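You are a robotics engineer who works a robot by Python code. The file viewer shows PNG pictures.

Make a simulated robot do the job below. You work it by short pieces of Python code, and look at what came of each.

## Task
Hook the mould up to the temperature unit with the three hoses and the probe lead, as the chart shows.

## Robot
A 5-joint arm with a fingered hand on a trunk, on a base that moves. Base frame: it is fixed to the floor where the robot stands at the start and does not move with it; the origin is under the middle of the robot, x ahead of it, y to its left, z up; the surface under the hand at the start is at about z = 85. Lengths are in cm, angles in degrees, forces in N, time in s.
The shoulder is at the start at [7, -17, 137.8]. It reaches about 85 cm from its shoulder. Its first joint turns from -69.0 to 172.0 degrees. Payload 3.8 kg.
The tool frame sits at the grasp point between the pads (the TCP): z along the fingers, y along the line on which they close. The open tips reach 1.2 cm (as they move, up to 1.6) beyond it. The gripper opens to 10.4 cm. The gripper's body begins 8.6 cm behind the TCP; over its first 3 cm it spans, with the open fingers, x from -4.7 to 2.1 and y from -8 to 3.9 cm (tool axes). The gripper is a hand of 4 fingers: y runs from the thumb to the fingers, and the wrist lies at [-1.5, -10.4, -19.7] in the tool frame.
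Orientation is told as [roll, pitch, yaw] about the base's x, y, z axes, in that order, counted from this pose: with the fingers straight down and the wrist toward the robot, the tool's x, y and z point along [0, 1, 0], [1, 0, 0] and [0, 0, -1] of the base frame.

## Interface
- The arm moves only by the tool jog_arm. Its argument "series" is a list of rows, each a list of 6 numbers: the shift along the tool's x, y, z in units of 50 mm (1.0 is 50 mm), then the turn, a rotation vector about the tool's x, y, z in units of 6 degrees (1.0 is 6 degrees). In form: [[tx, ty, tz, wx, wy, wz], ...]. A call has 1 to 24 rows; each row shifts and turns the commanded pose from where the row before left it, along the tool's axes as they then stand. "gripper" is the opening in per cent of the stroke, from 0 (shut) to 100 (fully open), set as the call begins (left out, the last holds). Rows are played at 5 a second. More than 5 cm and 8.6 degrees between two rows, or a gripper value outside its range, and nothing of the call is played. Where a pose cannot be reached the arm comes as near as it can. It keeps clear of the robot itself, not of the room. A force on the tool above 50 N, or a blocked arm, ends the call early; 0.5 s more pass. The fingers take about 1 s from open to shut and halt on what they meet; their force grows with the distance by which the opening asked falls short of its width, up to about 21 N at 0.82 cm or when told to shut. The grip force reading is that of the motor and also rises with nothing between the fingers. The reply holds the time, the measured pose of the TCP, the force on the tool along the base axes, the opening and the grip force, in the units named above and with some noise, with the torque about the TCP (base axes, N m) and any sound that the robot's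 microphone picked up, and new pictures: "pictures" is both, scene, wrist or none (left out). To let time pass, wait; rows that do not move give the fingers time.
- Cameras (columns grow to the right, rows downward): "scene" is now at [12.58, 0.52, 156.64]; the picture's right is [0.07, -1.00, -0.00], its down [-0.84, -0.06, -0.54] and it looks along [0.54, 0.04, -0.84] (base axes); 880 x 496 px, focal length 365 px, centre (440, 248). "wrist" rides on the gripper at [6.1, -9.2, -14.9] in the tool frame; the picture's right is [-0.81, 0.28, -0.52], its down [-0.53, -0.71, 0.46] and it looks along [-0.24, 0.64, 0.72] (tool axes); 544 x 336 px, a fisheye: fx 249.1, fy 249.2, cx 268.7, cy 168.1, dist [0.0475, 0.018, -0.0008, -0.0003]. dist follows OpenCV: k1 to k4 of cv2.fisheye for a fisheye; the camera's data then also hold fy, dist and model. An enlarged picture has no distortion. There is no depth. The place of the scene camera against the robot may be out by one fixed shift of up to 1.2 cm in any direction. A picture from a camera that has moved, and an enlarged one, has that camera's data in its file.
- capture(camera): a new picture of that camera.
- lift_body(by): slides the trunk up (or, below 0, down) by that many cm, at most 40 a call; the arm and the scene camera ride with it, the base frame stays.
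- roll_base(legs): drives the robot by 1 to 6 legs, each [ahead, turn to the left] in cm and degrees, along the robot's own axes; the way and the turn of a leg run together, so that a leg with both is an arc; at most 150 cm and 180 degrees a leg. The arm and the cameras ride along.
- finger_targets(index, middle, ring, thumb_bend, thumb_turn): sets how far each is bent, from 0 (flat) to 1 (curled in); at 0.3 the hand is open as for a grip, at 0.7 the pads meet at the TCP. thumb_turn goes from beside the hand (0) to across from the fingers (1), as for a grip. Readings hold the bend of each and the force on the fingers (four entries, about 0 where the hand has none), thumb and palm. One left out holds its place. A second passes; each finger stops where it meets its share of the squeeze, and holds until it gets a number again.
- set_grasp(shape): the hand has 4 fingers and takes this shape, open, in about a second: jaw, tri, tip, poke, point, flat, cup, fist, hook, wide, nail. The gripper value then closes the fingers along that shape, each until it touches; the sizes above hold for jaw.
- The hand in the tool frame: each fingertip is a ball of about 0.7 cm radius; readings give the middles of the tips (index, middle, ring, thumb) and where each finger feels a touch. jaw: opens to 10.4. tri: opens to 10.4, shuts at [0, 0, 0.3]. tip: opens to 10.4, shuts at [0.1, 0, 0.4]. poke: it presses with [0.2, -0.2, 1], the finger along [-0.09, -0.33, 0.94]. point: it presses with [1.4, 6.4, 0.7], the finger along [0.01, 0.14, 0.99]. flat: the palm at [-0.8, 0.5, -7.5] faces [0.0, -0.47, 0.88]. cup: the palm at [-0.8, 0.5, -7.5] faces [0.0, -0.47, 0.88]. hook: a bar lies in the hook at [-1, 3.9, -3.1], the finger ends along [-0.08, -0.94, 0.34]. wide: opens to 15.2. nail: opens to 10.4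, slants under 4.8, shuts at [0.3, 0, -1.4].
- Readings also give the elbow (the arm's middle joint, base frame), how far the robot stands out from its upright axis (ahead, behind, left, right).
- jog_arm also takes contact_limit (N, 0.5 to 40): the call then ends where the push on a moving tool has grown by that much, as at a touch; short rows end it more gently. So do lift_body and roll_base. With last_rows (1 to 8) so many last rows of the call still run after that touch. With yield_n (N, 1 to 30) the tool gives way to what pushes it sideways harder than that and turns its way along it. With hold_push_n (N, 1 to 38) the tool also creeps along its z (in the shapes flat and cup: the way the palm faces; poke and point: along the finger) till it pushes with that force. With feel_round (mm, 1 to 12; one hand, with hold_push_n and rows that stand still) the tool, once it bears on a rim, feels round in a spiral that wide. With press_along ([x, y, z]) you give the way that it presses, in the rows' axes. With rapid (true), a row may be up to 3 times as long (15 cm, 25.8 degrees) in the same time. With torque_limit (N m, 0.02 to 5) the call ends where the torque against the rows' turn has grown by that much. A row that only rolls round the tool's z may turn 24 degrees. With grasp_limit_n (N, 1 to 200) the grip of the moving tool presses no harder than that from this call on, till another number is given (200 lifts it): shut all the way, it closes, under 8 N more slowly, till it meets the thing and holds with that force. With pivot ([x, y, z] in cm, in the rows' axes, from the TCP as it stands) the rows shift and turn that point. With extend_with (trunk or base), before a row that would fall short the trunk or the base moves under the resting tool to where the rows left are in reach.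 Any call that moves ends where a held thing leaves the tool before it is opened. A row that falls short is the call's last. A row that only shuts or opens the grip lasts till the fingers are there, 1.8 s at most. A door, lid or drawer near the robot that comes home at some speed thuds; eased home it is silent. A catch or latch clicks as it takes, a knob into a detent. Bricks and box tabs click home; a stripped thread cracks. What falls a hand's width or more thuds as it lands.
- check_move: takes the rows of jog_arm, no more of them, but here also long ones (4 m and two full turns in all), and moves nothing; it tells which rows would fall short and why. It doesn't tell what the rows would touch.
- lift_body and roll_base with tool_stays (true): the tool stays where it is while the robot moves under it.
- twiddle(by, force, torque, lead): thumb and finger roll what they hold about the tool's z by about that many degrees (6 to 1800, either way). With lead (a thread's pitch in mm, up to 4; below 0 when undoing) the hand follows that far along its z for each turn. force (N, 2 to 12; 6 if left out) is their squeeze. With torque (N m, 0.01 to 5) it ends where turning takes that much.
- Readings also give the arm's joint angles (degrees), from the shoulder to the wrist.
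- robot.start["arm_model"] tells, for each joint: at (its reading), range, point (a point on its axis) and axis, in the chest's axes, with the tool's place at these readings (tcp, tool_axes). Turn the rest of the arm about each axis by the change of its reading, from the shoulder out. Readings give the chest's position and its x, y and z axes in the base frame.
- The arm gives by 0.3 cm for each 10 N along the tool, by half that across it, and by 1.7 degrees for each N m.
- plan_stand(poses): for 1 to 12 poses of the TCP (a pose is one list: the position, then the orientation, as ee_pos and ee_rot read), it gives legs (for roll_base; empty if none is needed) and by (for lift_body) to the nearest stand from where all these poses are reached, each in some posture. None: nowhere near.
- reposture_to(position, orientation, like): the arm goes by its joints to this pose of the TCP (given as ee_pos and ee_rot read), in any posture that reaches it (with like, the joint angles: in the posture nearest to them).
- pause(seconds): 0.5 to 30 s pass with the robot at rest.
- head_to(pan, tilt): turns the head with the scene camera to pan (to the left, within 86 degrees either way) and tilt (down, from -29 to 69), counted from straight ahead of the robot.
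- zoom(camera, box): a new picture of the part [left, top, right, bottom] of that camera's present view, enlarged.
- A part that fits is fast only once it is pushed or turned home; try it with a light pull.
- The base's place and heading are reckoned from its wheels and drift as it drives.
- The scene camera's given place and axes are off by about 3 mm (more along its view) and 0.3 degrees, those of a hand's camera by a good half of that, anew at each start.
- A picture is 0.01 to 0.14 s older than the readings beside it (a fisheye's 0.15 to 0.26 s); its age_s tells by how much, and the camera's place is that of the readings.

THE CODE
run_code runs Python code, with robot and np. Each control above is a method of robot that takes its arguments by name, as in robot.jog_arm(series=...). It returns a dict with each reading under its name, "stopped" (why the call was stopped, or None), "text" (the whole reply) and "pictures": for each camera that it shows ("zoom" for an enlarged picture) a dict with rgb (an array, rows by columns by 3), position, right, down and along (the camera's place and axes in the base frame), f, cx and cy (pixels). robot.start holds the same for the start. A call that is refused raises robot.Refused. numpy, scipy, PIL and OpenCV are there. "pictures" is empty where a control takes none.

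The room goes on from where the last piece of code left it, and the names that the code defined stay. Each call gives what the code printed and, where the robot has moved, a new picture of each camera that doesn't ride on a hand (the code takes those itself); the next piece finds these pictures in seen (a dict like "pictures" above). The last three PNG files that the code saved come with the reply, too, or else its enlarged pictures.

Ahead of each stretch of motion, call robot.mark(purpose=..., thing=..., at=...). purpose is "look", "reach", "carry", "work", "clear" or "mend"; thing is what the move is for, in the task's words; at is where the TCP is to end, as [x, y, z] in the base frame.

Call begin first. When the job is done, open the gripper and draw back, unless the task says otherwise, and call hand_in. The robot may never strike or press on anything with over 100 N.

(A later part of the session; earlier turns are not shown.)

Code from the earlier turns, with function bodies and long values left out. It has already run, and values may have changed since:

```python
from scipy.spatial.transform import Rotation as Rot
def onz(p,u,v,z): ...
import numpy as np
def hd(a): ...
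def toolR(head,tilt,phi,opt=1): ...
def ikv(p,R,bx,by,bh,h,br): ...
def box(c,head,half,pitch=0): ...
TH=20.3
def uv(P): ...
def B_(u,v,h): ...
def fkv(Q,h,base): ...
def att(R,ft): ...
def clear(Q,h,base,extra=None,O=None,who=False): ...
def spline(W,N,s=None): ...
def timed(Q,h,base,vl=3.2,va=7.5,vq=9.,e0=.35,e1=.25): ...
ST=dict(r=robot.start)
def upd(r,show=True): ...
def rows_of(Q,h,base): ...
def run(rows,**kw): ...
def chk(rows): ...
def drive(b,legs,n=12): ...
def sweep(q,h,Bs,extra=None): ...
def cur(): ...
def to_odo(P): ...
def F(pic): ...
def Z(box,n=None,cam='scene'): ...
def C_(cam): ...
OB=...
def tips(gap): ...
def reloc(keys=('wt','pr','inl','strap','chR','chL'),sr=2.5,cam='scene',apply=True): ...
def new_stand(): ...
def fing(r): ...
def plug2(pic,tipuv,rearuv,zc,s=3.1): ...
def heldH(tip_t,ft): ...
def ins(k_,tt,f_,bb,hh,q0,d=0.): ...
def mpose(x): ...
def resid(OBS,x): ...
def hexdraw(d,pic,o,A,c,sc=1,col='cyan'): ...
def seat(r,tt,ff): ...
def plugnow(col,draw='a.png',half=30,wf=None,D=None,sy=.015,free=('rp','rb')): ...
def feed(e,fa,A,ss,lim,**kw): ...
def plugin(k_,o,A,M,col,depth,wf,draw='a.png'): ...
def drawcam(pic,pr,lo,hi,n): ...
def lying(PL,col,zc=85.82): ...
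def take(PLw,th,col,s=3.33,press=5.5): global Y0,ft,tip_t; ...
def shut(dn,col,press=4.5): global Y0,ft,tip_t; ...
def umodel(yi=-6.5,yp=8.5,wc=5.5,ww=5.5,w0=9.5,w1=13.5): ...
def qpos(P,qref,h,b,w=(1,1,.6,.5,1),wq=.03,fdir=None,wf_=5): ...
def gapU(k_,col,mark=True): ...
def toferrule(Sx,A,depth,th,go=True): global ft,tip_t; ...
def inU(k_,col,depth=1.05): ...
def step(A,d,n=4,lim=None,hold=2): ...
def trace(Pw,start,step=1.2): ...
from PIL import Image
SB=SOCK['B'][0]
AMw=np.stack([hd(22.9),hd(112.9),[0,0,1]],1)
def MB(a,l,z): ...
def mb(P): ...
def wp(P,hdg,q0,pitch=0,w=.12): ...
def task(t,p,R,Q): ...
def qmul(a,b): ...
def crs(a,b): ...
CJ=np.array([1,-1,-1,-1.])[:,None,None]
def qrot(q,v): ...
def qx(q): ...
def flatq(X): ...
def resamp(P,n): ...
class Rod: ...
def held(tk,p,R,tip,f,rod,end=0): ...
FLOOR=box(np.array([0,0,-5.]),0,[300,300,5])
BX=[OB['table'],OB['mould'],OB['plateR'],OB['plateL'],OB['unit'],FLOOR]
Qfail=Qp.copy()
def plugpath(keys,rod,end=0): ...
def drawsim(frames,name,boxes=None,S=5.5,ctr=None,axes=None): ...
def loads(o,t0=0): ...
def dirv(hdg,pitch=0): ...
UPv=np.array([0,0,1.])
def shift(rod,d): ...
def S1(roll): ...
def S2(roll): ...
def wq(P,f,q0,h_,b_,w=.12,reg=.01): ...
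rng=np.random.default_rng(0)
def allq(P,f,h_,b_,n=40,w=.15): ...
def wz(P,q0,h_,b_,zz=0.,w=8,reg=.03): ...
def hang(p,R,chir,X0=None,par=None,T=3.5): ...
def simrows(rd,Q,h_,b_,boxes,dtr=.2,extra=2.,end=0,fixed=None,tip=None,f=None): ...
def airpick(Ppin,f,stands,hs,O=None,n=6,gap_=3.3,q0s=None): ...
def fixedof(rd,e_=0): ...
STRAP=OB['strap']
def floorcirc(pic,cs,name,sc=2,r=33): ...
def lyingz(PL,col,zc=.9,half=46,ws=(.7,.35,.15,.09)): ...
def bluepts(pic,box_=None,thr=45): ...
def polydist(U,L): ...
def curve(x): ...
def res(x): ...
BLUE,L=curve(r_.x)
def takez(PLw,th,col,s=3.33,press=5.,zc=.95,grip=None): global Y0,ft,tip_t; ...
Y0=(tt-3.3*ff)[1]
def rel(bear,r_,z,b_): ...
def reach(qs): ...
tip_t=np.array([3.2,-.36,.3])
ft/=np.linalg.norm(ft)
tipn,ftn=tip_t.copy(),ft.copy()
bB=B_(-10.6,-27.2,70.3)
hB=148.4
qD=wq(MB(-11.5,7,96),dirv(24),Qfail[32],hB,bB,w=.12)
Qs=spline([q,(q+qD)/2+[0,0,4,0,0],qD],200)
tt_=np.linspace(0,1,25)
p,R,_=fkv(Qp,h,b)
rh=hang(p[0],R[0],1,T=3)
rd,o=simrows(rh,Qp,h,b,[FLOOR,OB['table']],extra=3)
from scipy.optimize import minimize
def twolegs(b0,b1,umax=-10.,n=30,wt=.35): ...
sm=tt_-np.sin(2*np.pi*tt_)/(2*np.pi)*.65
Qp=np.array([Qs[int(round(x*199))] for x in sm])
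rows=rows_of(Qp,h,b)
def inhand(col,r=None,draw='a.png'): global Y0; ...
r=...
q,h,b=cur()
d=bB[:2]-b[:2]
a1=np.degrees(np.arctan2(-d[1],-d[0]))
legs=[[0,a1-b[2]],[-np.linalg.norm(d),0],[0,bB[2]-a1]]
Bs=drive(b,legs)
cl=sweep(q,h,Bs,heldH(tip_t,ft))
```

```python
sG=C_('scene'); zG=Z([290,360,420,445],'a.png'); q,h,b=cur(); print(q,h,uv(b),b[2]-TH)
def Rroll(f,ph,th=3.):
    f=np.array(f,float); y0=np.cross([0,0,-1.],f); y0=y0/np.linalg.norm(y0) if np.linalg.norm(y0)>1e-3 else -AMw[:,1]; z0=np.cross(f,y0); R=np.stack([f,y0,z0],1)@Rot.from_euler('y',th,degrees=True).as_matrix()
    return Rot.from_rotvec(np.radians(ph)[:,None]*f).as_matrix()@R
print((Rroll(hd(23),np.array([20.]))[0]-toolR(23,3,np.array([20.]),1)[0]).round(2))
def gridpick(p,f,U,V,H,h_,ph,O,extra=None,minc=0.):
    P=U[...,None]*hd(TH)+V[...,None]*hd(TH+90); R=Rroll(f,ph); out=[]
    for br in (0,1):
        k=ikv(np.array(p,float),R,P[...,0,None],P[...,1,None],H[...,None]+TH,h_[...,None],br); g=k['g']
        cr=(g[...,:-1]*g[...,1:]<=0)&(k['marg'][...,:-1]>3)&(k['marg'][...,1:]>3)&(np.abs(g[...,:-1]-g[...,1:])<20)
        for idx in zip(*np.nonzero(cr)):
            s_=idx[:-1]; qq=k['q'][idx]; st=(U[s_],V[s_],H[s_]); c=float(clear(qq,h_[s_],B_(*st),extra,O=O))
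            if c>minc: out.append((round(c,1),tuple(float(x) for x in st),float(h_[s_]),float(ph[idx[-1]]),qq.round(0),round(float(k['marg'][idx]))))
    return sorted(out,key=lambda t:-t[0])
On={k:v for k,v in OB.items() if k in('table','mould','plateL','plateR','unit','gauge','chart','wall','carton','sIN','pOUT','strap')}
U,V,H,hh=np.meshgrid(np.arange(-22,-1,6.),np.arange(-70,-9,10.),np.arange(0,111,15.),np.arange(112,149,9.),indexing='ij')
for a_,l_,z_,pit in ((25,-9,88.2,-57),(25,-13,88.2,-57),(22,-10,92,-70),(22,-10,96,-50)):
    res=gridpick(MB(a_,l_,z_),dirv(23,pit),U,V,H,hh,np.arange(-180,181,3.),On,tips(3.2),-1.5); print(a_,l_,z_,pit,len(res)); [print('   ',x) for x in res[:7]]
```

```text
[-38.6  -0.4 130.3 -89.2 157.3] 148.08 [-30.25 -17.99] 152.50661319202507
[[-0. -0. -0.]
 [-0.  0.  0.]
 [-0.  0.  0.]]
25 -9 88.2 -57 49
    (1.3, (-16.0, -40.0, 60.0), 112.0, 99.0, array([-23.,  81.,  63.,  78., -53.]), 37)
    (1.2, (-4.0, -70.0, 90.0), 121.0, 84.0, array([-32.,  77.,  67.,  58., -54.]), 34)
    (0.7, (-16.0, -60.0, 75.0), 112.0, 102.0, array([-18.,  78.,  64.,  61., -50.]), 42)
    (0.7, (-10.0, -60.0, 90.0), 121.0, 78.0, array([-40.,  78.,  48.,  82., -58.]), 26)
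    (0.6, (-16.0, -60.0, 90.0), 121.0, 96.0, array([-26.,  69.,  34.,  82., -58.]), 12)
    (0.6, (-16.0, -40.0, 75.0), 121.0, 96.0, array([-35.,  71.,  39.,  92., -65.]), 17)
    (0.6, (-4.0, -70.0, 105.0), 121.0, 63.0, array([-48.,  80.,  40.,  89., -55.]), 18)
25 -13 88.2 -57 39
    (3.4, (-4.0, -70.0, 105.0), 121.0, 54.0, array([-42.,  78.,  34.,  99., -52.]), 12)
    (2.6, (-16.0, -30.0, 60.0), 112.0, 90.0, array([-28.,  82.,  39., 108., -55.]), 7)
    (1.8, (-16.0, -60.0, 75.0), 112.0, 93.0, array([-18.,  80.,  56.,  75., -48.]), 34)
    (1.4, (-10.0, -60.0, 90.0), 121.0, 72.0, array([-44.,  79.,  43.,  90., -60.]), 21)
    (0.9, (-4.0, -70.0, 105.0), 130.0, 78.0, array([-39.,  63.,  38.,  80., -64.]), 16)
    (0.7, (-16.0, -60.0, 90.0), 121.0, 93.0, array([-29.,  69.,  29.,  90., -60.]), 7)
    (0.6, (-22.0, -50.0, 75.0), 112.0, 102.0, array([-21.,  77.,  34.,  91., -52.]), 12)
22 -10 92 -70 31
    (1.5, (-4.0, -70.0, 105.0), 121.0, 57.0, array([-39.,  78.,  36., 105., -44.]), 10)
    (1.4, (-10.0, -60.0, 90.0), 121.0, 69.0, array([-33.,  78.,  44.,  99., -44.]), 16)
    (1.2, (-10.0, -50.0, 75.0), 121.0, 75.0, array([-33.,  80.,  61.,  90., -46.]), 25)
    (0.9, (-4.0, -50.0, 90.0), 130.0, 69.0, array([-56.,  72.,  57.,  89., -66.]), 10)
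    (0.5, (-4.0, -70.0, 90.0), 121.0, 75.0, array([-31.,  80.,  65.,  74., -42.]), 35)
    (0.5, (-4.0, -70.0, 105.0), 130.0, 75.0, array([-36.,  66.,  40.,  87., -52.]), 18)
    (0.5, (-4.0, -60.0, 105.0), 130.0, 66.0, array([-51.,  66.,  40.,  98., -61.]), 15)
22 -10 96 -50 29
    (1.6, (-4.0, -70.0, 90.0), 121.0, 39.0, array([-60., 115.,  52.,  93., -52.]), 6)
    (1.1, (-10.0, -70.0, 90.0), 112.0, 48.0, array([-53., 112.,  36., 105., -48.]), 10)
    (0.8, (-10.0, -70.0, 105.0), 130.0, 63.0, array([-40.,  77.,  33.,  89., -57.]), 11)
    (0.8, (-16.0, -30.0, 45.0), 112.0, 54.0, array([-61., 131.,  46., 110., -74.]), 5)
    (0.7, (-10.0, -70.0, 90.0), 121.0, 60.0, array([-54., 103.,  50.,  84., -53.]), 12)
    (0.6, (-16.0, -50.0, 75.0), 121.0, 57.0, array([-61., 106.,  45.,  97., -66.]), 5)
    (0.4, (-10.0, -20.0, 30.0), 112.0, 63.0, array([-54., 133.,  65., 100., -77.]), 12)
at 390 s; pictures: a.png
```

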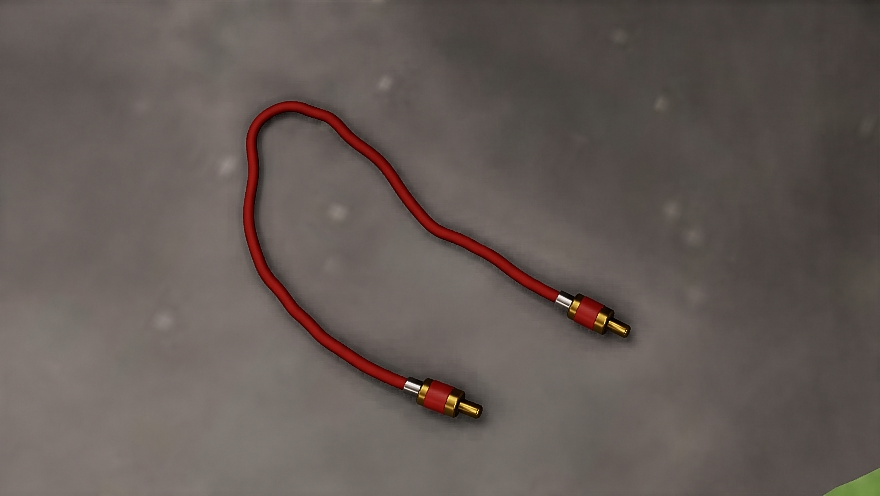

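```python
def segseg(a0,a1,b0,b1):
    d1=a1-a0; d2=b1-b0; r=a0-b0; A=(d1*d1).sum(0); E=(d2*d2).sum(0)+1e-9; Fq=(d2*r).sum(0); Cq=(d1*r).sum(0); Bq=(d1*d2).sum(0)
    s=np.clip((Bq*Fq-Cq*E)/(A*E-Bq*Bq+1e-12),0,1); t=np.clip((Bq*s+Fq)/E,0,1); s=np.clip((Bq*t-Cq)/A,0,1); return s,t,np.sqrt(((r+d1*s-d2*t)**2).sum(0))
def go2(S,T,P=None,Qd=None,boxes=(),end=0,rec=.2,fixed=None,caps=None):
    """as Rod.go, with capsules (function of time: ends A, B, radius, friction factor) as further obstacles"""
    dt=S.dt; N=int(T/dt); ts=np.arange(N)*dt; out=[]; n=S.n
    if P is not None: PP=P(ts); QQ=Qd(ts)
    C=np.array([b[0] for b in boxes]).T[:,None,None,:]; ca=np.array([b[1][0,0] for b in boxes]); sa=np.array([b[1][1,0] for b in boxes]); E=np.array([b[2] for b in boxes]).T[:,None,None,:]
    free=np.ones(n,bool)
    if P is not None: free[[0,1] if end==0 else [-1,-2]]=False
    if fixed is not None: free[0 if fixed[0]==0 else -1]=False
    for i in range(N):
        x,v,q,w=S.x,S.v,S.q,S.w
        for e_,pp,qq in ([] if P is None else [(end,PP[i],QQ[i])])+([] if fixed is None else [fixed]):
            sg,nr,nt=(0,1,0) if e_==0 else (n-1,n-1,n); q[:,:,sg]=qq[:,None]; x[:,:,nr]=pp[:,None]; x[:,:,nt]=(pp+qx(qq)*5.8*(-1 if e_==0 else 1))[:,None]; v[:,:,[nr,nt]]=0; w[:,:,sg]=0
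        e=x[...,1:]-x[...,:-1]; d=qx(q); f=S.ks*(e-S.l*d); Fo=np.zeros_like(x); Fo[...,:-1]+=f; Fo[...,1:]-=f; Fo[2]-=S.W; Tq=crs(S.l*d,f)
        dq=qmul(S.q0c,qmul(q[...,:-1]*CJ,q[...,1:])); m=qrot(q[...,1:],dq[1:]*(2*np.sign(dq[0])*S.k))+(w[...,1:]-w[...,:-1])*np.minimum(S.k*.03,.15*S.J[:,3:4]/dt); Tq[...,:-1]+=m; Tq[...,1:]-=m
        dv=(v[...,1:]-v[...,:-1]); dv=d*(dv*d).sum(0)*(.05*S.m[:,3:4]/dt); Fo[...,:-1]+=dv; Fo[...,1:]-=dv
        v+=dt*Fo/S.m-v*dt*.3; w+=dt*Tq/S.J
        if i%10==0:
            r=x[...,None]-C; xl=np.stack([ca*r[0]+sa*r[1],-sa*r[0]+ca*r[1],r[2]]); a0=xl[:,:,:-1]; ee=xl[:,:,1:]-a0; tt=np.linspace(0,1,9)[:,None,None,None,None]
            D=np.sqrt((np.maximum(np.abs(a0+tt*ee)-E,0)**2).sum(1))+1e-3*np.abs(tt[:,0]-.5); ib,isg,ibx=np.nonzero(D.min(0)<S.rad[:,None]+.9); tc=D.argmin(0)[ib,isg,ibx]/8
            cc,ss,CC,EE=ca[ibx],sa[ibx],C[:,0,0,ibx],E[:,0,0,ibx]; rr=S.rad[isg]; mu=S.mu[ib,0]
            if caps is not None:
                A_,B2,rc,mf=caps(ts[i]); s_,t_,dd=segseg(x[...,:-1,None],x[...,1:,None],A_.T[:,None,None,:],B2.T[:,None,None,:]); jb,js,jc=np.nonzero((dd<S.rad[:,None]+rc+.7)&free[:,None]); z_=np.zeros(len(jb))
                ib,isg,tc=np.r_[ib,jb],np.r_[isg,js],np.r_[tc,s_[jb,js,jc]]; cc,ss=np.r_[cc,z_+1],np.r_[ss,z_]; CC=np.c_[CC,(A_[jc]+(B2-A_)[jc]*t_[jb,js,jc][:,None]).T]; EE=np.c_[EE,np.zeros((3,len(jb)))]; rr=np.r_[rr,S.rad[js]+rc[jc]]; mu=np.r_[mu,S.mu[jb,0]*mf[jc]]
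            kc=S.kc[ib,0]; m0,m1=S.m[ib,isg],S.m[ib,isg+1]; me=.5/((1-tc)**2/m0+tc**2/m1); i0=ib*(n+1)+isg
        if len(ib):
            xf,vf=x.reshape(3,-1),v.reshape(3,-1); r=xf[:,i0]*(1-tc)+xf[:,i0+1]*tc-CC; xl=np.stack([cc*r[0]+ss*r[1],-ss*r[0]+cc*r[1],r[2]]); o=np.maximum(np.abs(xl)-EE,0)*np.sign(xl); dd=np.sqrt((o*o).sum(0))+1e-9; o/=dd
            nn=np.stack([cc*o[0]-ss*o[1],ss*o[0]+cc*o[1],o[2]]); vc=vf[:,i0]*(1-tc)+vf[:,i0+1]*tc; vn=(vc*nn).sum(0); pen=rr-dd; Jn=np.maximum(kc*pen*dt-.5*me*vn,0)*(pen>0); vt=vc-vn*nn; sp=np.sqrt((vt*vt).sum(0))+1e-9
            Im=Jn*nn-vt/sp*np.minimum(mu*Jn,me*sp); L_=vf.shape[1]
            for k in range(3): vf[k]+=np.bincount(i0,Im[k]*(1-tc)/m0,L_)+np.bincount(i0+1,Im[k]*tc/m1,L_)
        x+=dt*v; q+=.5*dt*qmul(np.concatenate([0*w[:1],w]),q); q/=np.sqrt((q*q).sum(0))
        if i%int(rec/dt)==0 or i==N-1:
            Fh,Mh=(f[:,:,1],m[:,:,0]) if end==0 else (-f[:,:,-2],-m[:,:,-1]); arm=d[:,:,0]*2.6 if end==0 else -d[:,:,-1]*2.6
            out.append((S.t+ts[i],x.transpose(1,2,0).copy(),Fh.T.copy(),(Mh+crs(arm,Fh)).T.copy()))
    S.t+=T; return out
HCAP=np.array([[[-1.5,-10.4,-19.7],[-1.5,-2,-8.5]],[[.9,1.1,.35],[.9,3.6,-2.3]],[[.9,3.6,-2.3],[.8,2.8,-7]],[[-.9,1.1,.35],[-1,3.6,-2.3]],[[-1,3.6,-2.3],[-1.2,2.8,-7]],[[-2.8,1.2,-2.6],[-3.1,2.6,-6.5]],[[0,-1.5,.3],[0,-3.2,-5]],[[0,-3.2,-5],[.5,-3.5,-8]],[[3,-8,-15.5],[6.3,-9.7,-15.5]]]); HCR=np.array([3.2,.8,1,.8,1,1.1,.9,1.7,1.5])
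BLs=BLUE[::5]
def mkcaps(tk,p,R,W=None,El=None,blue=BLs,push=None):
    def caps(t):
        i=min(np.searchsorted(tk,t),len(tk)-1); j=max(i-1,0); a=0 if i==j else np.clip((t-tk[j])/(tk[i]-tk[j]),0,1); Hc=(p[j]+HCAP@R[j].T)*(1-a)+(p[i]+HCAP@R[i].T)*a
        bl=blue if push is None else blue+push(t); A_=[Hc[:,0],bl[:-1]]; B2=[Hc[:,1],bl[1:]]; rc=[HCR,np.full(len(bl)-1,.45)]; mf=[0*HCR,np.ones(len(bl)-1)]
        if W is not None: A_.append([W[j]*(1-a)+W[i]*a]); B2.append([El[j]*(1-a)+El[i]*a]); rc.append([4.3]); mf.append([0])
        return np.vstack(A_),np.vstack(B2),np.concatenate(rc),np.concatenate(mf)
    return caps
bwt=np.interp(np.arange(len(BLs))*L/90*5 if False else np.arange(len(BLs))*3.58,[0,6,14,24,36,44],[0,2.5,5.5,4.5,1.5,0])
def simq(rd,Q,h_,b_,boxes,tk=None,extra=2.,end=0,fixed=None,pushblue=True,blue=BLs,show_=True):
    Q=np.array(Q); hs=np.broadcast_to(h_,len(Q)); bs=np.broadcast_to(b_,(len(Q),3)); K=[fkv(x,y,z) for x,y,z in zip(Q,hs,bs)]; p=np.array([k[0] for k in K]); R=np.array([k[1] for k in K]); tk=np.arange(len(Q))*.2 if tk is None else tk
    rd=rd.copy(); rd.t=0; P_,Q_=held(tk,p,R,tipn,ftn,rd,end); m_=np.array([mb(x) for x in p]); pw=np.clip((4.5-m_[:,1])/4.5,0,1)*(m_[:,2]<93)*(m_[:,0]<0)*pushblue
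    o=go2(rd,tk[-1]+extra,P_,Q_,boxes=boxes,end=end,fixed=fixed,caps=mkcaps(tk,p,R,np.array([k[2]['W'] for k in K]),np.array([k[2]['El'] for k in K]),blue,(lambda t:-np.interp(t,tk,pw)*bwt[:,None]*AMw[:,1]) if pushblue else None))
    M=np.array([x[3]@R[np.abs(tk-x[0]).argmin()] for x in o[1:]]); print('  pitch min',M[...,1].min(0).round(1),'max',M[...,1].max(0).round(1),'last',M[-1,:,1].round(1),'| yaw max',np.abs(M[...,2]).max(0).round(1),'last',M[-1,:,2].round(1))
    X=o[-1][1]; j0,j1=(-1,-2) if end==0 else (0,1); print('  other plug',[(tuple(int(round(v)) for v in mb(x[j1])),int(np.degrees(np.arctan2(*(x[j0]-x[j1])[1::-1]))),int(np.degrees(np.arcsin(np.clip((x[j0]-x[j1])[2]/5.8,-1,1))))) for x in X]); return rd,o,M
OB['blue1']=box(MB(-6.5,-4.2,93),22.9,[2.2,1.8,4.0]); OB['blue2']=box(MB(-2.5,-1.2,101),22.9,[4,1.6,3.5]); OB['blue3']=box(MB(9,-.3,106),22.9,[7,1.6,3.8])
tipn,ftn=np.array([3.25,-.2,.4]),np.array([1,-.02,.05]); ftn/=np.linalg.norm(ftn)
qq=wq(MB(-10,3,96),dirv(24),Qfail[32],hB,bB); KQ=[qq]
for P,zz in [(MB(-9,-4,104),-.9),(MB(-4,-9,113),-.6),(MB(6,-11,126),-.2),(MB(16,-11,140),0),(MB(22,-11,152),0),(MB(23,-11,166),0)]:
    qq=wz(P,qq,hB,bB,zz); KQ.append(qq); p,R,k=fkv(qq,hB,bB); print(qq.round(0),mb(p).round(1),att(R,ftn),'z',R[:,2].round(2),'W',mb(k['W']).round(0),'El',mb(k['El']).round(0),clear(qq,hB,bB,heldH(tipn,ftn),who=True))
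```

```text
[ -44.   11.  139. -110.  167.] [-8.3 -3.7 99.7] [23.   2.2 20.2] z [-0.06  0.35 -0.94] W [-11.  -1. 122.] El [-19. -28. 122.] {'blue1': (1.2, (17,)), 'blue2': (0.3, (20,))}
[ -50.   30.  139. -110.  167.] [ -0.   -9.6 102. ] [38.5 10.3  8.3] z [ 0.09  0.25 -0.96] W [ -8.  -4. 122.] El [ -9. -32. 127.] {'mould': (-0.3, (16,)), 'strap': (4.4, (19,)), 'plateR': (0.4, (11,)), 'blue1': (5.9, (22,)), 'blue2': (3.0, (10,)), 'blue3': (4.7, (9,))}
[ -61.   72.  139. -110.  167.] [ 15.4  -8.5 110.9] [ 78.9  14.  -17.2] z [ 0.35  0.22 -0.91] W [ -1.  -5. 125.] El [ 10. -26. 141.] {'blue3': (4.2, (19,))}
[ -42.   88.  137. -110.  167.] [ 24.4   6.7 122.7] [ 95.3  32.8 -28. ] z [ 0.43  0.56 -0.71] W [  4.   4. 132.] El [ 15. -18. 146.] {}
[  18.   89.  111. -110.  167.] [ 40.5   5.8 159.3] [-50.9  87.2   nan] z [0.78 0.63 0.05] W [ 19.  11. 158.] El [ 16. -17. 149.] {}
[  56.   92.  128. -110.  -14.] [ 27.   -6.9 174.2] [ 77.2 -48.1   nan] z [ 0.94 -0.31 -0.15] W [  6.  -0. 171.] El [ 15. -19. 152.] {}
at 390 s; pictures: none, as the robot has not moved
```

```python
for st in ((-19,-40,45),(-24,-44,42),(-20,-36,30)):
    bd=B_(*st); print(st,'shoulder',mb(fkv(qD,hB,bd)[2]['Sh']).round(0),'qD hand',mb(fkv(qD,hB,bd)[0]).round(0))
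    for P in (MB(23,-11,167),MB(22,-11,150),MB(14,-11,138),MB(5,-11,125),MB(-6,-11,113),MB(-13,-8,104)):
        for x,e,a in allq(P,UPv,hB,bd,n=14):
            p,R,k=fkv(x,hB,bd); print('   ',mb(P).round(0),x.round(0),round(e,1),round(a),'z',(R[:,2]@AMw).round(1),'W',mb(k['W']).round(0),round(float(clear(x,hB,bd,heldH(tipn,ftn))),1))
```

```text
(-19, -40, 45) shoulder [-27. -27. 148.] qD hand [-17. -17.  96.]
    [ 23. -11. 167.] [ 23.  83. 123. -47. 167.] 0.7 19 z [0.4 0.9 0.3] W [  7. -24. 157.] 31.4
    [ 23. -11. 167.] [   7.  113.  123.  -52. -157.] 0.4 12 z [0.4 0.9 0.2] W [  6. -22. 160.] 31.4
    [ 23. -11. 167.] [ 60.  39. 124. -99. 111.] 0.0 0 z [0.7 0.7 0. ] W [  2. -17. 165.] 29.6
    [ 23. -11. 167.] [  10.  108.   91.   24. -157.] 0.0 0 z [-0.2  1.   0. ] W [ 17. -32. 165.] 29.5
    [ 22. -11. 150.] [  8.  76. 134. -69. 167.] 0.1 0 z [0.6 0.8 0. ] W [  2. -21. 148.] 33.2
    [ 22. -11. 150.] [  4.  82.  89.  36. 167.] 0.4 13 z [-0.4  0.9  0. ] W [ 21. -33. 146.] 28.7
    [ 22. -11. 150.] [  -2.   93.   88.   38. -167.] 0.3 10 z [-0.4  0.9  0.1] W [ 21. -33. 149.] 29.0
    [ 14. -11. 138.] [ -15.   86.   92.   50. -167.] 0.7 26 z [-0.6  0.8  0.2] W [ 19. -33. 138.] 25.5
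    [ 14. -11. 138.] [-11.  79.  92.  49. 167.] 0.0 0 z [-0.6  0.8  0. ] W [ 18. -33. 136.] 26.3
    [ 14. -11. 138.] [ -8.  74. 139. -66. 167.] 3.8 15 z [ 0.4  0.9 -0.2] W [ -1. -21. 141.] 26.0
    [ 14. -11. 138.] [ -17.   92.  139.  -64. -167.] 3.7 18 z [ 0.4  0.9 -0.2] W [ -1. -22. 142.] 26.2
    [  5. -11. 125.] [-27.  66. 101.  43. 147.] 0.0 0 z [-0.6  0.8  0. ] W [  8. -33. 123.] 15.1
    [ -6. -11. 113.] [-42.  33. 109.  30. 117.] 0.0 0 z [-0.2  1.   0. ] W [-12. -33. 111.] 5.6
    [-13.  -8. 104.] [-41.  -2.  95.  38.  92.] 0.0 0 z [0.2 1.  0. ] W [-27. -25. 102.] 6.2
(-24, -44, 42) shoulder [-33. -31. 148.] qD hand [-22. -22.  96.]
    [ 23. -11. 167.] [  -9.  137.  106.  -30. -130.] 0.0 0 z [0.4 0.9 0. ] W [  6. -25. 165.] 31.4
    [ 23. -11. 167.] [ 62.  30. 110. -84. 106.] 0.0 0 z [0.6 0.8 0. ] W [  2. -19. 165.] 29.5
    [ 22. -11. 150.] [ -32.  142.  120.  -71. -119.] 0.0 0 z [0.6 0.8 0. ] W [  2. -20. 148.] 33.4
    [ 22. -11. 150.] [ 29.  40. 120. -64. 127.] 0.0 0 z [0.6 0.8 0. ] W [  2. -21. 148.] 27.4
    [ 14. -11. 138.] [ -6.  68. 112.  -3. 160.] 0.0 0 z [-0.1  1.   0. ] W [  5. -31. 136.] 26.7
    [ 14. -11. 138.] [ -16.   96.  125.  -29. -167.] 0.8 19 z [ 0.1  1.  -0.1] W [  1. -29. 143.] 27.9
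    [  5. -11. 125.] [ -32.   95.  131.  -27. -167.] 1.6 36 z [-0.   1.  -0.3] W [ -4. -30. 136.] 17.3
    [  5. -11. 125.] [-19.  51. 111.   9. 140.] 0.0 0 z [-0.2  1.   0. ] W [ -2. -32. 123.] 15.3
    [ -6. -11. 113.] [-31.  20. 110.  15. 110.] 0.0 0 z [0. 1. 0.] W [-17. -30. 111.] 6.6
    [-13.  -8. 104.] [-32.  -4.  93.  31.  89.] 0.0 0 z [0.3 1.  0. ] W [-28. -24. 102.] 6.3
(-20, -36, 30) shoulder [-31. -27. 148.] qD hand [-18. -20.  96.]
    [ 23. -11. 167.] [ 63.  19. 118. -91. 101.] 0.0 0 z [0.7 0.7 0. ] W [  2. -18. 165.] 27.7
    [ 23. -11. 167.] [  -4.  142.  112.  -20. -126.] 1.8 7 z [ 0.4  0.9 -0. ] W [  5. -26. 167.] 32.1
    [ 22. -11. 150.] [ 31.  27. 128. -70. 116.] 0.0 0 z [0.6 0.8 0. ] W [  1. -19. 148.] 21.1
    [ 22. -11. 150.] [ -21.  142.  127.  -48. -125.] 1.1 13 z [ 0.5  0.8 -0.1] W [  2. -23. 153.] 33.2
    [ 14. -11. 138.] [ -30.  142.  137.  -54. -127.] 1.4 27 z [ 0.4  0.8 -0.3] W [ -2. -22. 146.] 27.8
    [ 14. -11. 138.] [ -2.  44. 134. -39. 136.] 0.0 0 z [0.4 0.9 0. ] W [ -3. -25. 136.] 26.9
    [ 14. -11. 138.] [ -16.   99.  129.  -20. -167.] 1.7 21 z [ 0.1  1.  -0.1] W [  1. -30. 144.] 28.5
    [  5. -11. 125.] [-24.  41. 124.  -2. 129.] 0.0 0 z [0.1 1.  0. ] W [ -7. -30. 123.] 15.3
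    [  5. -11. 125.] [ -33.   98.  134.  -19. -167.] 2.1 39 z [-0.   1.  -0.3] W [ -3. -31. 136.] 17.8
    [ -6. -11. 113.] [-40.   6. 116.  16.  97.] 0.0 0 z [0.4 0.9 0. ] W [-23. -25. 111.] 8.1
    [-13.  -8. 104.] [-40. -13.  93.  39.  82.] 0.0 0 z [0.6 0.8 0. ] W [-33. -18. 102.] 6.2
at 390 s; pictures: none, as the robot has not moved
```

```python
for H in (30,45,60,75):
    print('H',H)
    for u in (-16,-24,-32,-40):
        row=[]
        for v in (-40,-30,-20,-10,0,10):
            bb=B_(u,v,H); qq,ph,err=ins('B',tipn,ftn,bb,hB,[-10,15,90,-100,150],d=1.05); q2,ph2,e2=ins('B',tipn,ftn,bb,hB,qq,d=-1.4)
            row.append('%4.0f/%3.0f q6%5.0f'%(ph2,ph,qq[3]) if err<.05 else '       --       ')
        print('  u',u,' | '.join(row))
```

```text
H 30
  u -16   54/ 52 q6  -77 |   45/ 43 q6  -85 |   34/ 33 q6  -90 |   23/ 22 q6  -93 |   12/ 11 q6  -93 |    2/  1 q6  -89
  u -24   48/ 47 q6  -79 |   40/ 39 q6  -87 |   30/ 29 q6  -92 |   20/ 19 q6  -95 |    9/  9 q6  -94 |   -0/ -0 q6  -89
  u -32   43/ 42 q6  -75 |   36/ 35 q6  -84 |   27/ 27 q6  -90 |   18/ 18 q6  -91 |    8/  9 q6  -90 |   -0/  1 q6  -84
  u -40        --        |   33/ 33 q6  -72 |   26/ 26 q6  -80 |   18/ 18 q6  -82 |   10/ 11 q6  -80 |    3/  5 q6  -74
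H 45
  u -16   45/ 43 q6  -84 |   35/ 33 q6  -92 |   24/ 22 q6  -97 |   12/ 10 q6  -99 |    1/ -1 q6  -98 |   -9/-11 q6  -94
  u -24   37/ 35 q6  -89 |   28/ 26 q6  -96 |   17/ 16 q6 -100 |    6/  5 q6 -102 |   -4/ -5 q6 -100 |  -14/-14 q6  -94
  u -32   32/ 30 q6  -86 |   23/ 22 q6  -94 |   13/ 13 q6  -98 |    3/  3 q6  -98 |   -6/ -6 q6  -95 |  -14/-14 q6  -89
  u -40   29/ 29 q6  -68 |   21/ 21 q6  -83 |   12/ 12 q6  -89 |    3/  4 q6  -89 |   -5/ -4 q6  -86 |  -12/-10 q6  -77
H 60
  u -16   32/ 28 q6  -98 |   21/ 17 q6 -104 |    9/  6 q6 -108 |   -2/ -6 q6 -109 |  -13/-16 q6 -106 |  -22/-24 q6 -100
  u -24   21/ 19 q6 -101 |   10/  9 q6 -108 |   -0/ -2 q6 -111 |  -11/-12 q6 -111 |  -21/-22 q6 -107 |  -28/-29 q6  -99
  u -32   15/ 14 q6  -96 |    5/  5 q6 -103 |   -5/ -5 q6 -106 |  -14/-14 q6 -105 |  -23/-23 q6 -101 |  -30/-29 q6  -92
  u -40   14/ 16 q6  -80 |    5/  6 q6  -91 |   -5/ -4 q6  -95 |  -14/-12 q6  -94 |  -21/-20 q6  -88 |  -27/-24 q6  -76
H 75
  u -16        --        |        --        |        --        |        --        |        --        |  -40/-42 q6 -105
  u -24        --        |        --        |        --        |        --        |  -40/-41 q6 -111 |  -45/-46 q6  -99
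  u -32   -5/ -4 q6 -103 |  -16/-15 q6 -109 |  -25/-25 q6 -111 |  -34/-34 q6 -108 |  -41/-40 q6 -100 |  -44/-43 q6  -86
  u -40   -1/  3 q6  -77 |  -12/-10 q6  -91 |  -22/-20 q6  -94 |  -30/-28 q6  -90 |  -36/-32 q6  -78 |        --
at 390 s; pictures: none, as the robot has not moved
```

```python
for st in ((-32,-22,49),(-34,-30,56),(-30,-12,39)):
    bd=B_(*st); qq,ph,err=ins('B',tipn,ftn,bd,hB,[-10,15,90,-100,150],d=1.05); print(st,'shoulder',mb(fkv(qD,hB,bd)[2]['Sh']).round(0),'B',qq.round(0),ph,clear(qq,hB,bd,heldH(tipn,ftn),who=True))
    for P in (MB(23,-11,167),MB(22,-11,150),MB(14,-11,138),MB(5,-11,125),MB(-5,-10,113),MB(-11,-4,104)):
        for x,e,a in allq(P,UPv,hB,bd,n=12):
            p,R,k=fkv(x,hB,bd)
            if x[4]>0: print('   ',mb(P).round(0),x.round(0),round(e,1),round(a),'z',(R[:,2]@AMw).round(1),'W',mb(k['W']).round(0),round(float(clear(x,hB,bd,heldH(tipn,ftn))),1))
```

```text
(-32, -22, 49) shoulder [-39.  -7. 148.] B [  6.  21.  76. -99. 133.] 10.2 {'table': (3.3, (17,)), 'mould': (0.5, (19,)), 'plateL': (2.7, (5,)), 'sA': (3.7, (18,)), 'sB': (-1.0, (19,)), 'sC': (0.9, (11,)), 'sD': (5.8, (11,)), 'sMP': (0.2, (9,)), 'pC': (0.1, (12,)), 'blue1': (-2.8, (8,)), 'blue2': (-3.2, (4,)), 'blue3': (2.8, (6,))}
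    [ 23. -11. 167.] [141.  54.   7. -91.  39.] 1.4 37 z [ 0.1  0.9 -0.5] W [ 11. -27. 179.] 30.0
    [ 23. -11. 167.] [ 18.  95.  49.  48. 167.] 0.6 27 z [0. 1. 0.] W [ 14. -30. 160.] 29.6
    [ 23. -11. 167.] [ 45.  74. 103. -86. 135.] 0.0 0 z [1.  0.3 0. ] W [  1.  -7. 165.] 33.9
    [ 22. -11. 150.] [  6.  86.  41.  66. 167.] 0.3 14 z [-0.2  1.  -0. ] W [ 16. -32. 146.] 30.1
    [ 22. -11. 150.] [ 11.  82. 111. -99. 167.] 0.2 7 z [ 1.   0.1 -0.1] W [  1.  -3. 151.] 35.0
    [ 14. -11. 138.] [ -5.  79.  39.  86. 167.] 0.1 4 z [-0.5  0.9  0. ] W [ 14. -33. 136.] 26.5
    [ 14. -11. 138.] [  -4.   79.  121. -110.  167.] 2.5 22 z [ 0.9  0.1 -0.3] W [ -4.  -1. 142.] 26.8
    [  5. -11. 125.] [-19.  69.  45.  91. 155.] 0.0 0 z [-0.6  0.8  0. ] W [  8. -33. 123.] 15.1
    [ -5. -10. 113.] [-31.  56.  56.  83. 138.] 0.0 0 z [-0.5  0.8  0. ] W [ -3. -32. 111.] 4.7
    [-11.  -4. 104.] [-32.  39.  65.  66. 125.] 0.0 0 z [-0.3  1.   0. ] W [-15. -26. 102.] 1.1
(-34, -30, 56) shoulder [-41. -13. 148.] B [ 14.  21.  65. -99. 137.] 9.4 {'table': (3.3, (17,)), 'mould': (0.5, (19,)), 'plateL': (2.5, (5,)), 'sA': (3.7, (10,)), 'sB': (-1.0, (19,)), 'sC': (0.9, (11,)), 'sD': (5.8, (11,)), 'sMP': (0.2, (9,)), 'pC': (0.2, (12,)), 'blue1': (-2.8, (8,)), 'blue2': (-3.0, (4,)), 'blue3': (3.0, (3,))}
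    [ 23. -11. 167.] [ 18.  95.  47.  46. 167.] 0.6 27 z [-0.   1.   0.1] W [ 15. -30. 159.] 29.3
    [ 23. -11. 167.] [142.  55.   7. -87.  39.] 1.3 34 z [ 0.1  0.9 -0.4] W [ 12. -28. 179.] 29.8
    [ 23. -11. 167.] [ 44.  76. 100. -83. 136.] 0.0 0 z [0.9 0.4 0. ] W [  1.  -9. 165.] 33.8
    [ 22. -11. 150.] [ 11.  83. 107. -97. 167.] 0.2 8 z [ 1.   0.2 -0.1] W [  1.  -5. 151.] 34.9
    [ 22. -11. 150.] [  7.  85.  38.  65. 167.] 0.3 14 z [-0.2  1.   0. ] W [ 17. -32. 146.] 29.8
    [ 14. -11. 138.] [  -3.   78.  118. -110.  167.] 1.9 22 z [ 0.9  0.2 -0.3] W [ -5.  -3. 142.] 27.0
    [ 14. -11. 138.] [ -4.  79.  37.  84. 167.] 0.1 4 z [-0.5  0.9  0. ] W [ 15. -33. 136.] 26.5
    [  5. -11. 125.] [-17.  69.  44.  89. 156.] 0.0 0 z [-0.6  0.8  0. ] W [ 10. -33. 123.] 15.0
    [  5. -11. 125.] [ -21.   72.  130. -110.  167.] 2.6 39 z [ 0.8  0.2 -0.6] W [-13.  -5. 133.] 14.5
    [ -5. -10. 113.] [-28.  56.  56.  80. 139.] 0.0 0 z [-0.6  0.8  0. ] W [ -2. -32. 111.] 4.7
    [-11.  -4. 104.] [-29.  38.  65.  62. 126.] 0.0 0 z [-0.4  0.9  0. ] W [-13. -26. 102.] 0.8
(-30, -12, 39) shoulder [-38.   0. 148.] B [ -0.  22.  83. -97. 126.] 11.4 {'table': (3.2, (17,)), 'mould': (0.5, (19,)), 'plateL': (3.0, (5,)), 'sA': (3.7, (18,)), 'sB': (-1.0, (19,)), 'sC': (0.8, (11,)), 'sD': (5.8, (11,)), 'sMP': (0.2, (9,)), 'pC': (0.0, (12,)), 'blue1': (-3.0, (8,)), 'blue2': (-3.3, (4,)), 'blue3': (2.5, (6,))}
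    [ 23. -11. 167.] [ 19.  93.  57.  40. 167.] 0.6 27 z [0.2 1.  0.1] W [ 11. -28. 159.] 30.3
    [ 23. -11. 167.] [ 49.  68. 104. -84. 130.] 0.0 0 z [1.  0.2 0. ] W [  2.  -5. 165.] 32.5
    [ 23. -11. 167.] [138.  50.   7. -91.  41.] 1.5 40 z [ 0.2  0.8 -0.5] W [ 10. -24. 181.] 30.3
    [ 22. -11. 150.] [ 11.  81. 113. -93. 167.] 0.2 6 z [ 1.   0.1 -0.1] W [  1.  -2. 150.] 35.0
    [ 22. -11. 150.] [  6.  85.  48.  60. 167.] 0.3 14 z [-0.  1.  0.] W [ 13. -31. 146.] 31.0
    [ 14. -11. 138.] [ -5.  79.  44.  82. 167.] 0.1 4 z [-0.3  0.9  0. ] W [ 10. -33. 136.] 26.6
    [ 14. -11. 138.] [  -2.   77.  124. -110.  167.] 1.5 21 z [ 1.  -0.  -0.3] W [ -4.   1. 143.] 27.1
    [  5. -11. 125.] [-18.  69.  46.  90. 155.] 0.0 0 z [-0.4  0.9  0. ] W [  4. -33. 123.] 15.3
    [ -5. -10. 113.] [-30.  56.  53.  86. 138.] 0.0 0 z [-0.4  0.9  0. ] W [ -7. -32. 111.] 4.9
    [-11.  -4. 104.] [-33.  40.  62.  71. 125.] 0.0 0 z [-0.2  1.   0. ] W [-18. -25. 102.] 1.8
at 390 s; pictures: none, as the robot has not moved
```

```python
G1=plug2(zG,(630,333),(556,297),.9); G2=plug2(zG,(482,412),(404,383),.9); print(G1,uv(G1[0]),G2,uv(G2[0]))
HOSEF=np.array([uv(onz(F(zG),u,v,.5)) for u,v in ((630,333),(556,297),(440,232),(380,160),(325,115),(285,106),(254,140),(250,220),(290,310),(404,383),(482,412))]); print(HOSEF.round(0))
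bB=B_(-32,-22,49)
def atB(P,q0,f=None): return wq(P,dirv(22.9) if f is None else f,q0,hB,bB,w=.15)
qe,_,_=ins('B',tipn,ftn,bB,hB,[6,21,76,-99,133],d=-1.5)
k6=atB(MB(-5.6,2.2,89.9),qe); k5=atB(MB(-6.3,4.5,91),k6); k4=atB(MB(-9,4.5,96),k5,dirv(25,5))
kU=[np.array([18,95,49,48,167.])]
for P in (MB(23,-11,167),MB(22,-11,151),MB(14,-10,138),MB(5,-9,126),MB(-5,-8,114)): kU.append(wq(P,UPv,kU[-1],hB,bB,w=.03))
kU=kU[1:]
k2=wq(MB(-11,-4,106),dirv(23,70),np.array([-25,38,80,25,128.]),hB,bB,w=.04); k3=wq(MB(-12,2,101),dirv(23,35),np.array([-15,24,95,-45,130.]),hB,bB,w=.06)
KQ=kU+[k2,k3,k4,k5,k6,qe]
for x in KQ: p,R,k=fkv(x,hB,bB); print(x.round(0),mb(p).round(1),att(R,ftn),(R[:,2]@AMw).round(1),'W',mb(k['W']).round(0),clear(x,hB,bB,heldH(tipn,ftn),who=True))
Qd=timed(spline(KQ,40),hB,bB,vl=2.8,va=7.5,vq=10,e1=.2); print(len(Qd)); p,R,_=fkv(Qd[0],hB,bB); SIM={}
for chir,n in ((1,'a.png'),(-1,'b.png')):
    rh=hang(p,R,chir); rd,o,M=simq(rh,Qd,hB,bB,BX+[STRAP,OB['pC']]); SIM[chir]=(rd,o,M); drawsim([o[18],o[26],o[34],o[-1]],n,ctr=(10,-6,100),S=6); print(M[::3,0,1].round(1))
```

```text
(array([-68.84, -13.99,   0.9 ]), np.float64(19.70331930266028), np.float64(6.079903044411659)) [-69.42  10.77] (array([-72.65, -24.62,   0.9 ]), np.float64(25.193648151714687), np.float64(6.073947478310597)) [-76.68   2.11]
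[[ -69.   11.]
 [ -75.   11.]
 [ -85.   11.]
 [ -92.   14.]
 [ -98.   15.]
 [-101.   15.]
 [-102.   12.]
 [ -99.    7.]
 [ -93.    3.]
 [ -83.    2.]
 [ -77.    2.]]
[ 18.  95.  49.  49. 167.] [ 23. -11. 167.] [-160.1   62.1  -74.2] [0. 1. 0.] W [ 14. -30. 160.] {}
[  7.  86.  41.  66. 167.] [ 22. -11. 151.] [-160.6   74.4  -64.4] [-0.2  1.  -0. ] W [ 16. -32. 147.] {}
[ -5.  79.  41.  84. 167.] [ 14. -10. 138.] [-159.4   86.3  -33.2] [-0.5  0.9  0. ] W [ 14. -32. 136.] {}
[-18.  70.  49.  89. 157.] [  5.  -9. 126.] [-10.1  88.9   nan] [-0.6  0.8  0.1] W [  9. -31. 123.] {}
[-30.  56.  60.  81. 140.] [ -5.  -8. 114.] [-23.9  87.9  45.8] [-0.6  0.8  0.1] W [ -3. -30. 111.] {'plateR': (5.7, (15,)), 'blue3': (5.9, (12,))}
[-39.  45.  74.  58. 145.] [-11.  -4. 106.] [27.6 70.3  nan] [-0.3  0.9  0.1] W [-14. -26. 105.] {'blue1': (3.6, (8,)), 'blue2': (1.0, (12,))}
[-43.  36. 123. -45. 165.] [-12.   2. 101.] [25.6 31.5 57.1] [ 0.3  0.8 -0.5] W [-24.  -9. 117.] {'blue1': (2.0, (11,)), 'blue2': (2.7, (11,))}
[  -5.   17.  105. -108.  138.] [-9.   4.5 96. ] [25.   4.9 19.4] [ 0.1  0.3 -0.9] W [-13.   8. 118.] {'sMP': (5.8, (19,)), 'blue1': (1.4, (11,)), 'blue2': (0.8, (7,))}
[   3.   16.   86. -103.  136.] [-6.3  4.5 91. ] [22.9 -0.  15.6] [ 0.   0.3 -1. ] W [ -9.   9. 113.] {'table': (4.5, (17,)), 'mould': (4.6, (19,)), 'plateL': (4.2, (5,)), 'sA': (3.1, (19,)), 'sB': (4.7, (19,)), 'sMP': (4.7, (7,)), 'pC': (4.6, (11,)), 'blue1': (1.1, (14,)), 'blue2': (-1.8, (14,))}
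[   2.   18.   83. -101.  136.] [-5.6  2.2 89.9] [22.9 -0.  13.4] [ 0.   0.2 -1. ] W [ -8.   8. 111.] {'table': (3.4, (17,)), 'mould': (3.9, (19,)), 'plateL': (2.8, (5,)), 'sA': (3.5, (19,)), 'sB': (2.7, (19,)), 'sC': (4.8, (11,)), 'sMP': (3.6, (9,)), 'pC': (2.1, (11,)), 'blue1': (-1.0, (14,)), 'blue2': (-1.0, (4,)), 'blue3': (5.2, (5,))}
[   2.   20.   82. -101.  135.] [-4.8 -0.2 89.7] [22.9 -0.  10.8] [ 0.   0.2 -1. ] W [ -7.   6. 111.] {'table': (3.2, (17,)), 'mould': (3.1, (19,)), 'plateL': (2.9, (5,)), 'sA': (5.0, (19,)), 'sB': (1.5, (19,)), 'sC': (3.2, (11,)), 'sMP': (2.7, (9,)), 'pC': (0.1, (11,)), 'blue1': (-2.5, (12,)), 'blue2': (-2.9, (4,)), 'blue3': (3.5, (5,))}
52
  pitch min [-2.8 -2.6 -3.9 -3.4] max [0.6 0.5 0.8 0.6] last [-1.1 -0.9 -1.5 -2. ] | yaw max [4.3 3.9 5.3 4.8] last [-2.1 -1.6 -2.5 -1.6]
  other plug [((22, -6, 91), 0, -69), ((22, -6, 91), -10, -69), ((22, -5, 91), 10, -70), ((22, -6, 91), -25, -65)]
[ 0.1  0.2  0.2  0.1  0.2  0.  -0.1 -0.6 -2.1 -2.7 -2.6 -2.  -0.9  0.4  0.4 -1.6 -1.6 -1.3 -1.2 -1.1 -1.1]
  pitch min [-2.7 -2.3 -2.6 -2.2] max [1.2 1.  1.5 1.2] last [-1.3 -1.  -0.4 -0.9] | yaw max [4.5 5.5 4.5 3.8] last [-2.3 -1.9 -2.6 -1.9]
  other plug [((22, -7, 91), 13, -67), ((22, -7, 91), 9, -65), ((21, -9, 92), 26, -77), ((21, -10, 92), -1, -78)]
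[ 0.   0.2  0.2  0.1  0.2  0.1 -0.4 -0.9 -1.  -1.8 -2.6 -2.3 -1.   0.3  1.2 -1.2 -1.8 -1.4 -1.3 -1.3 -1.3]
at 390 s; pictures: a.png, b.png
```

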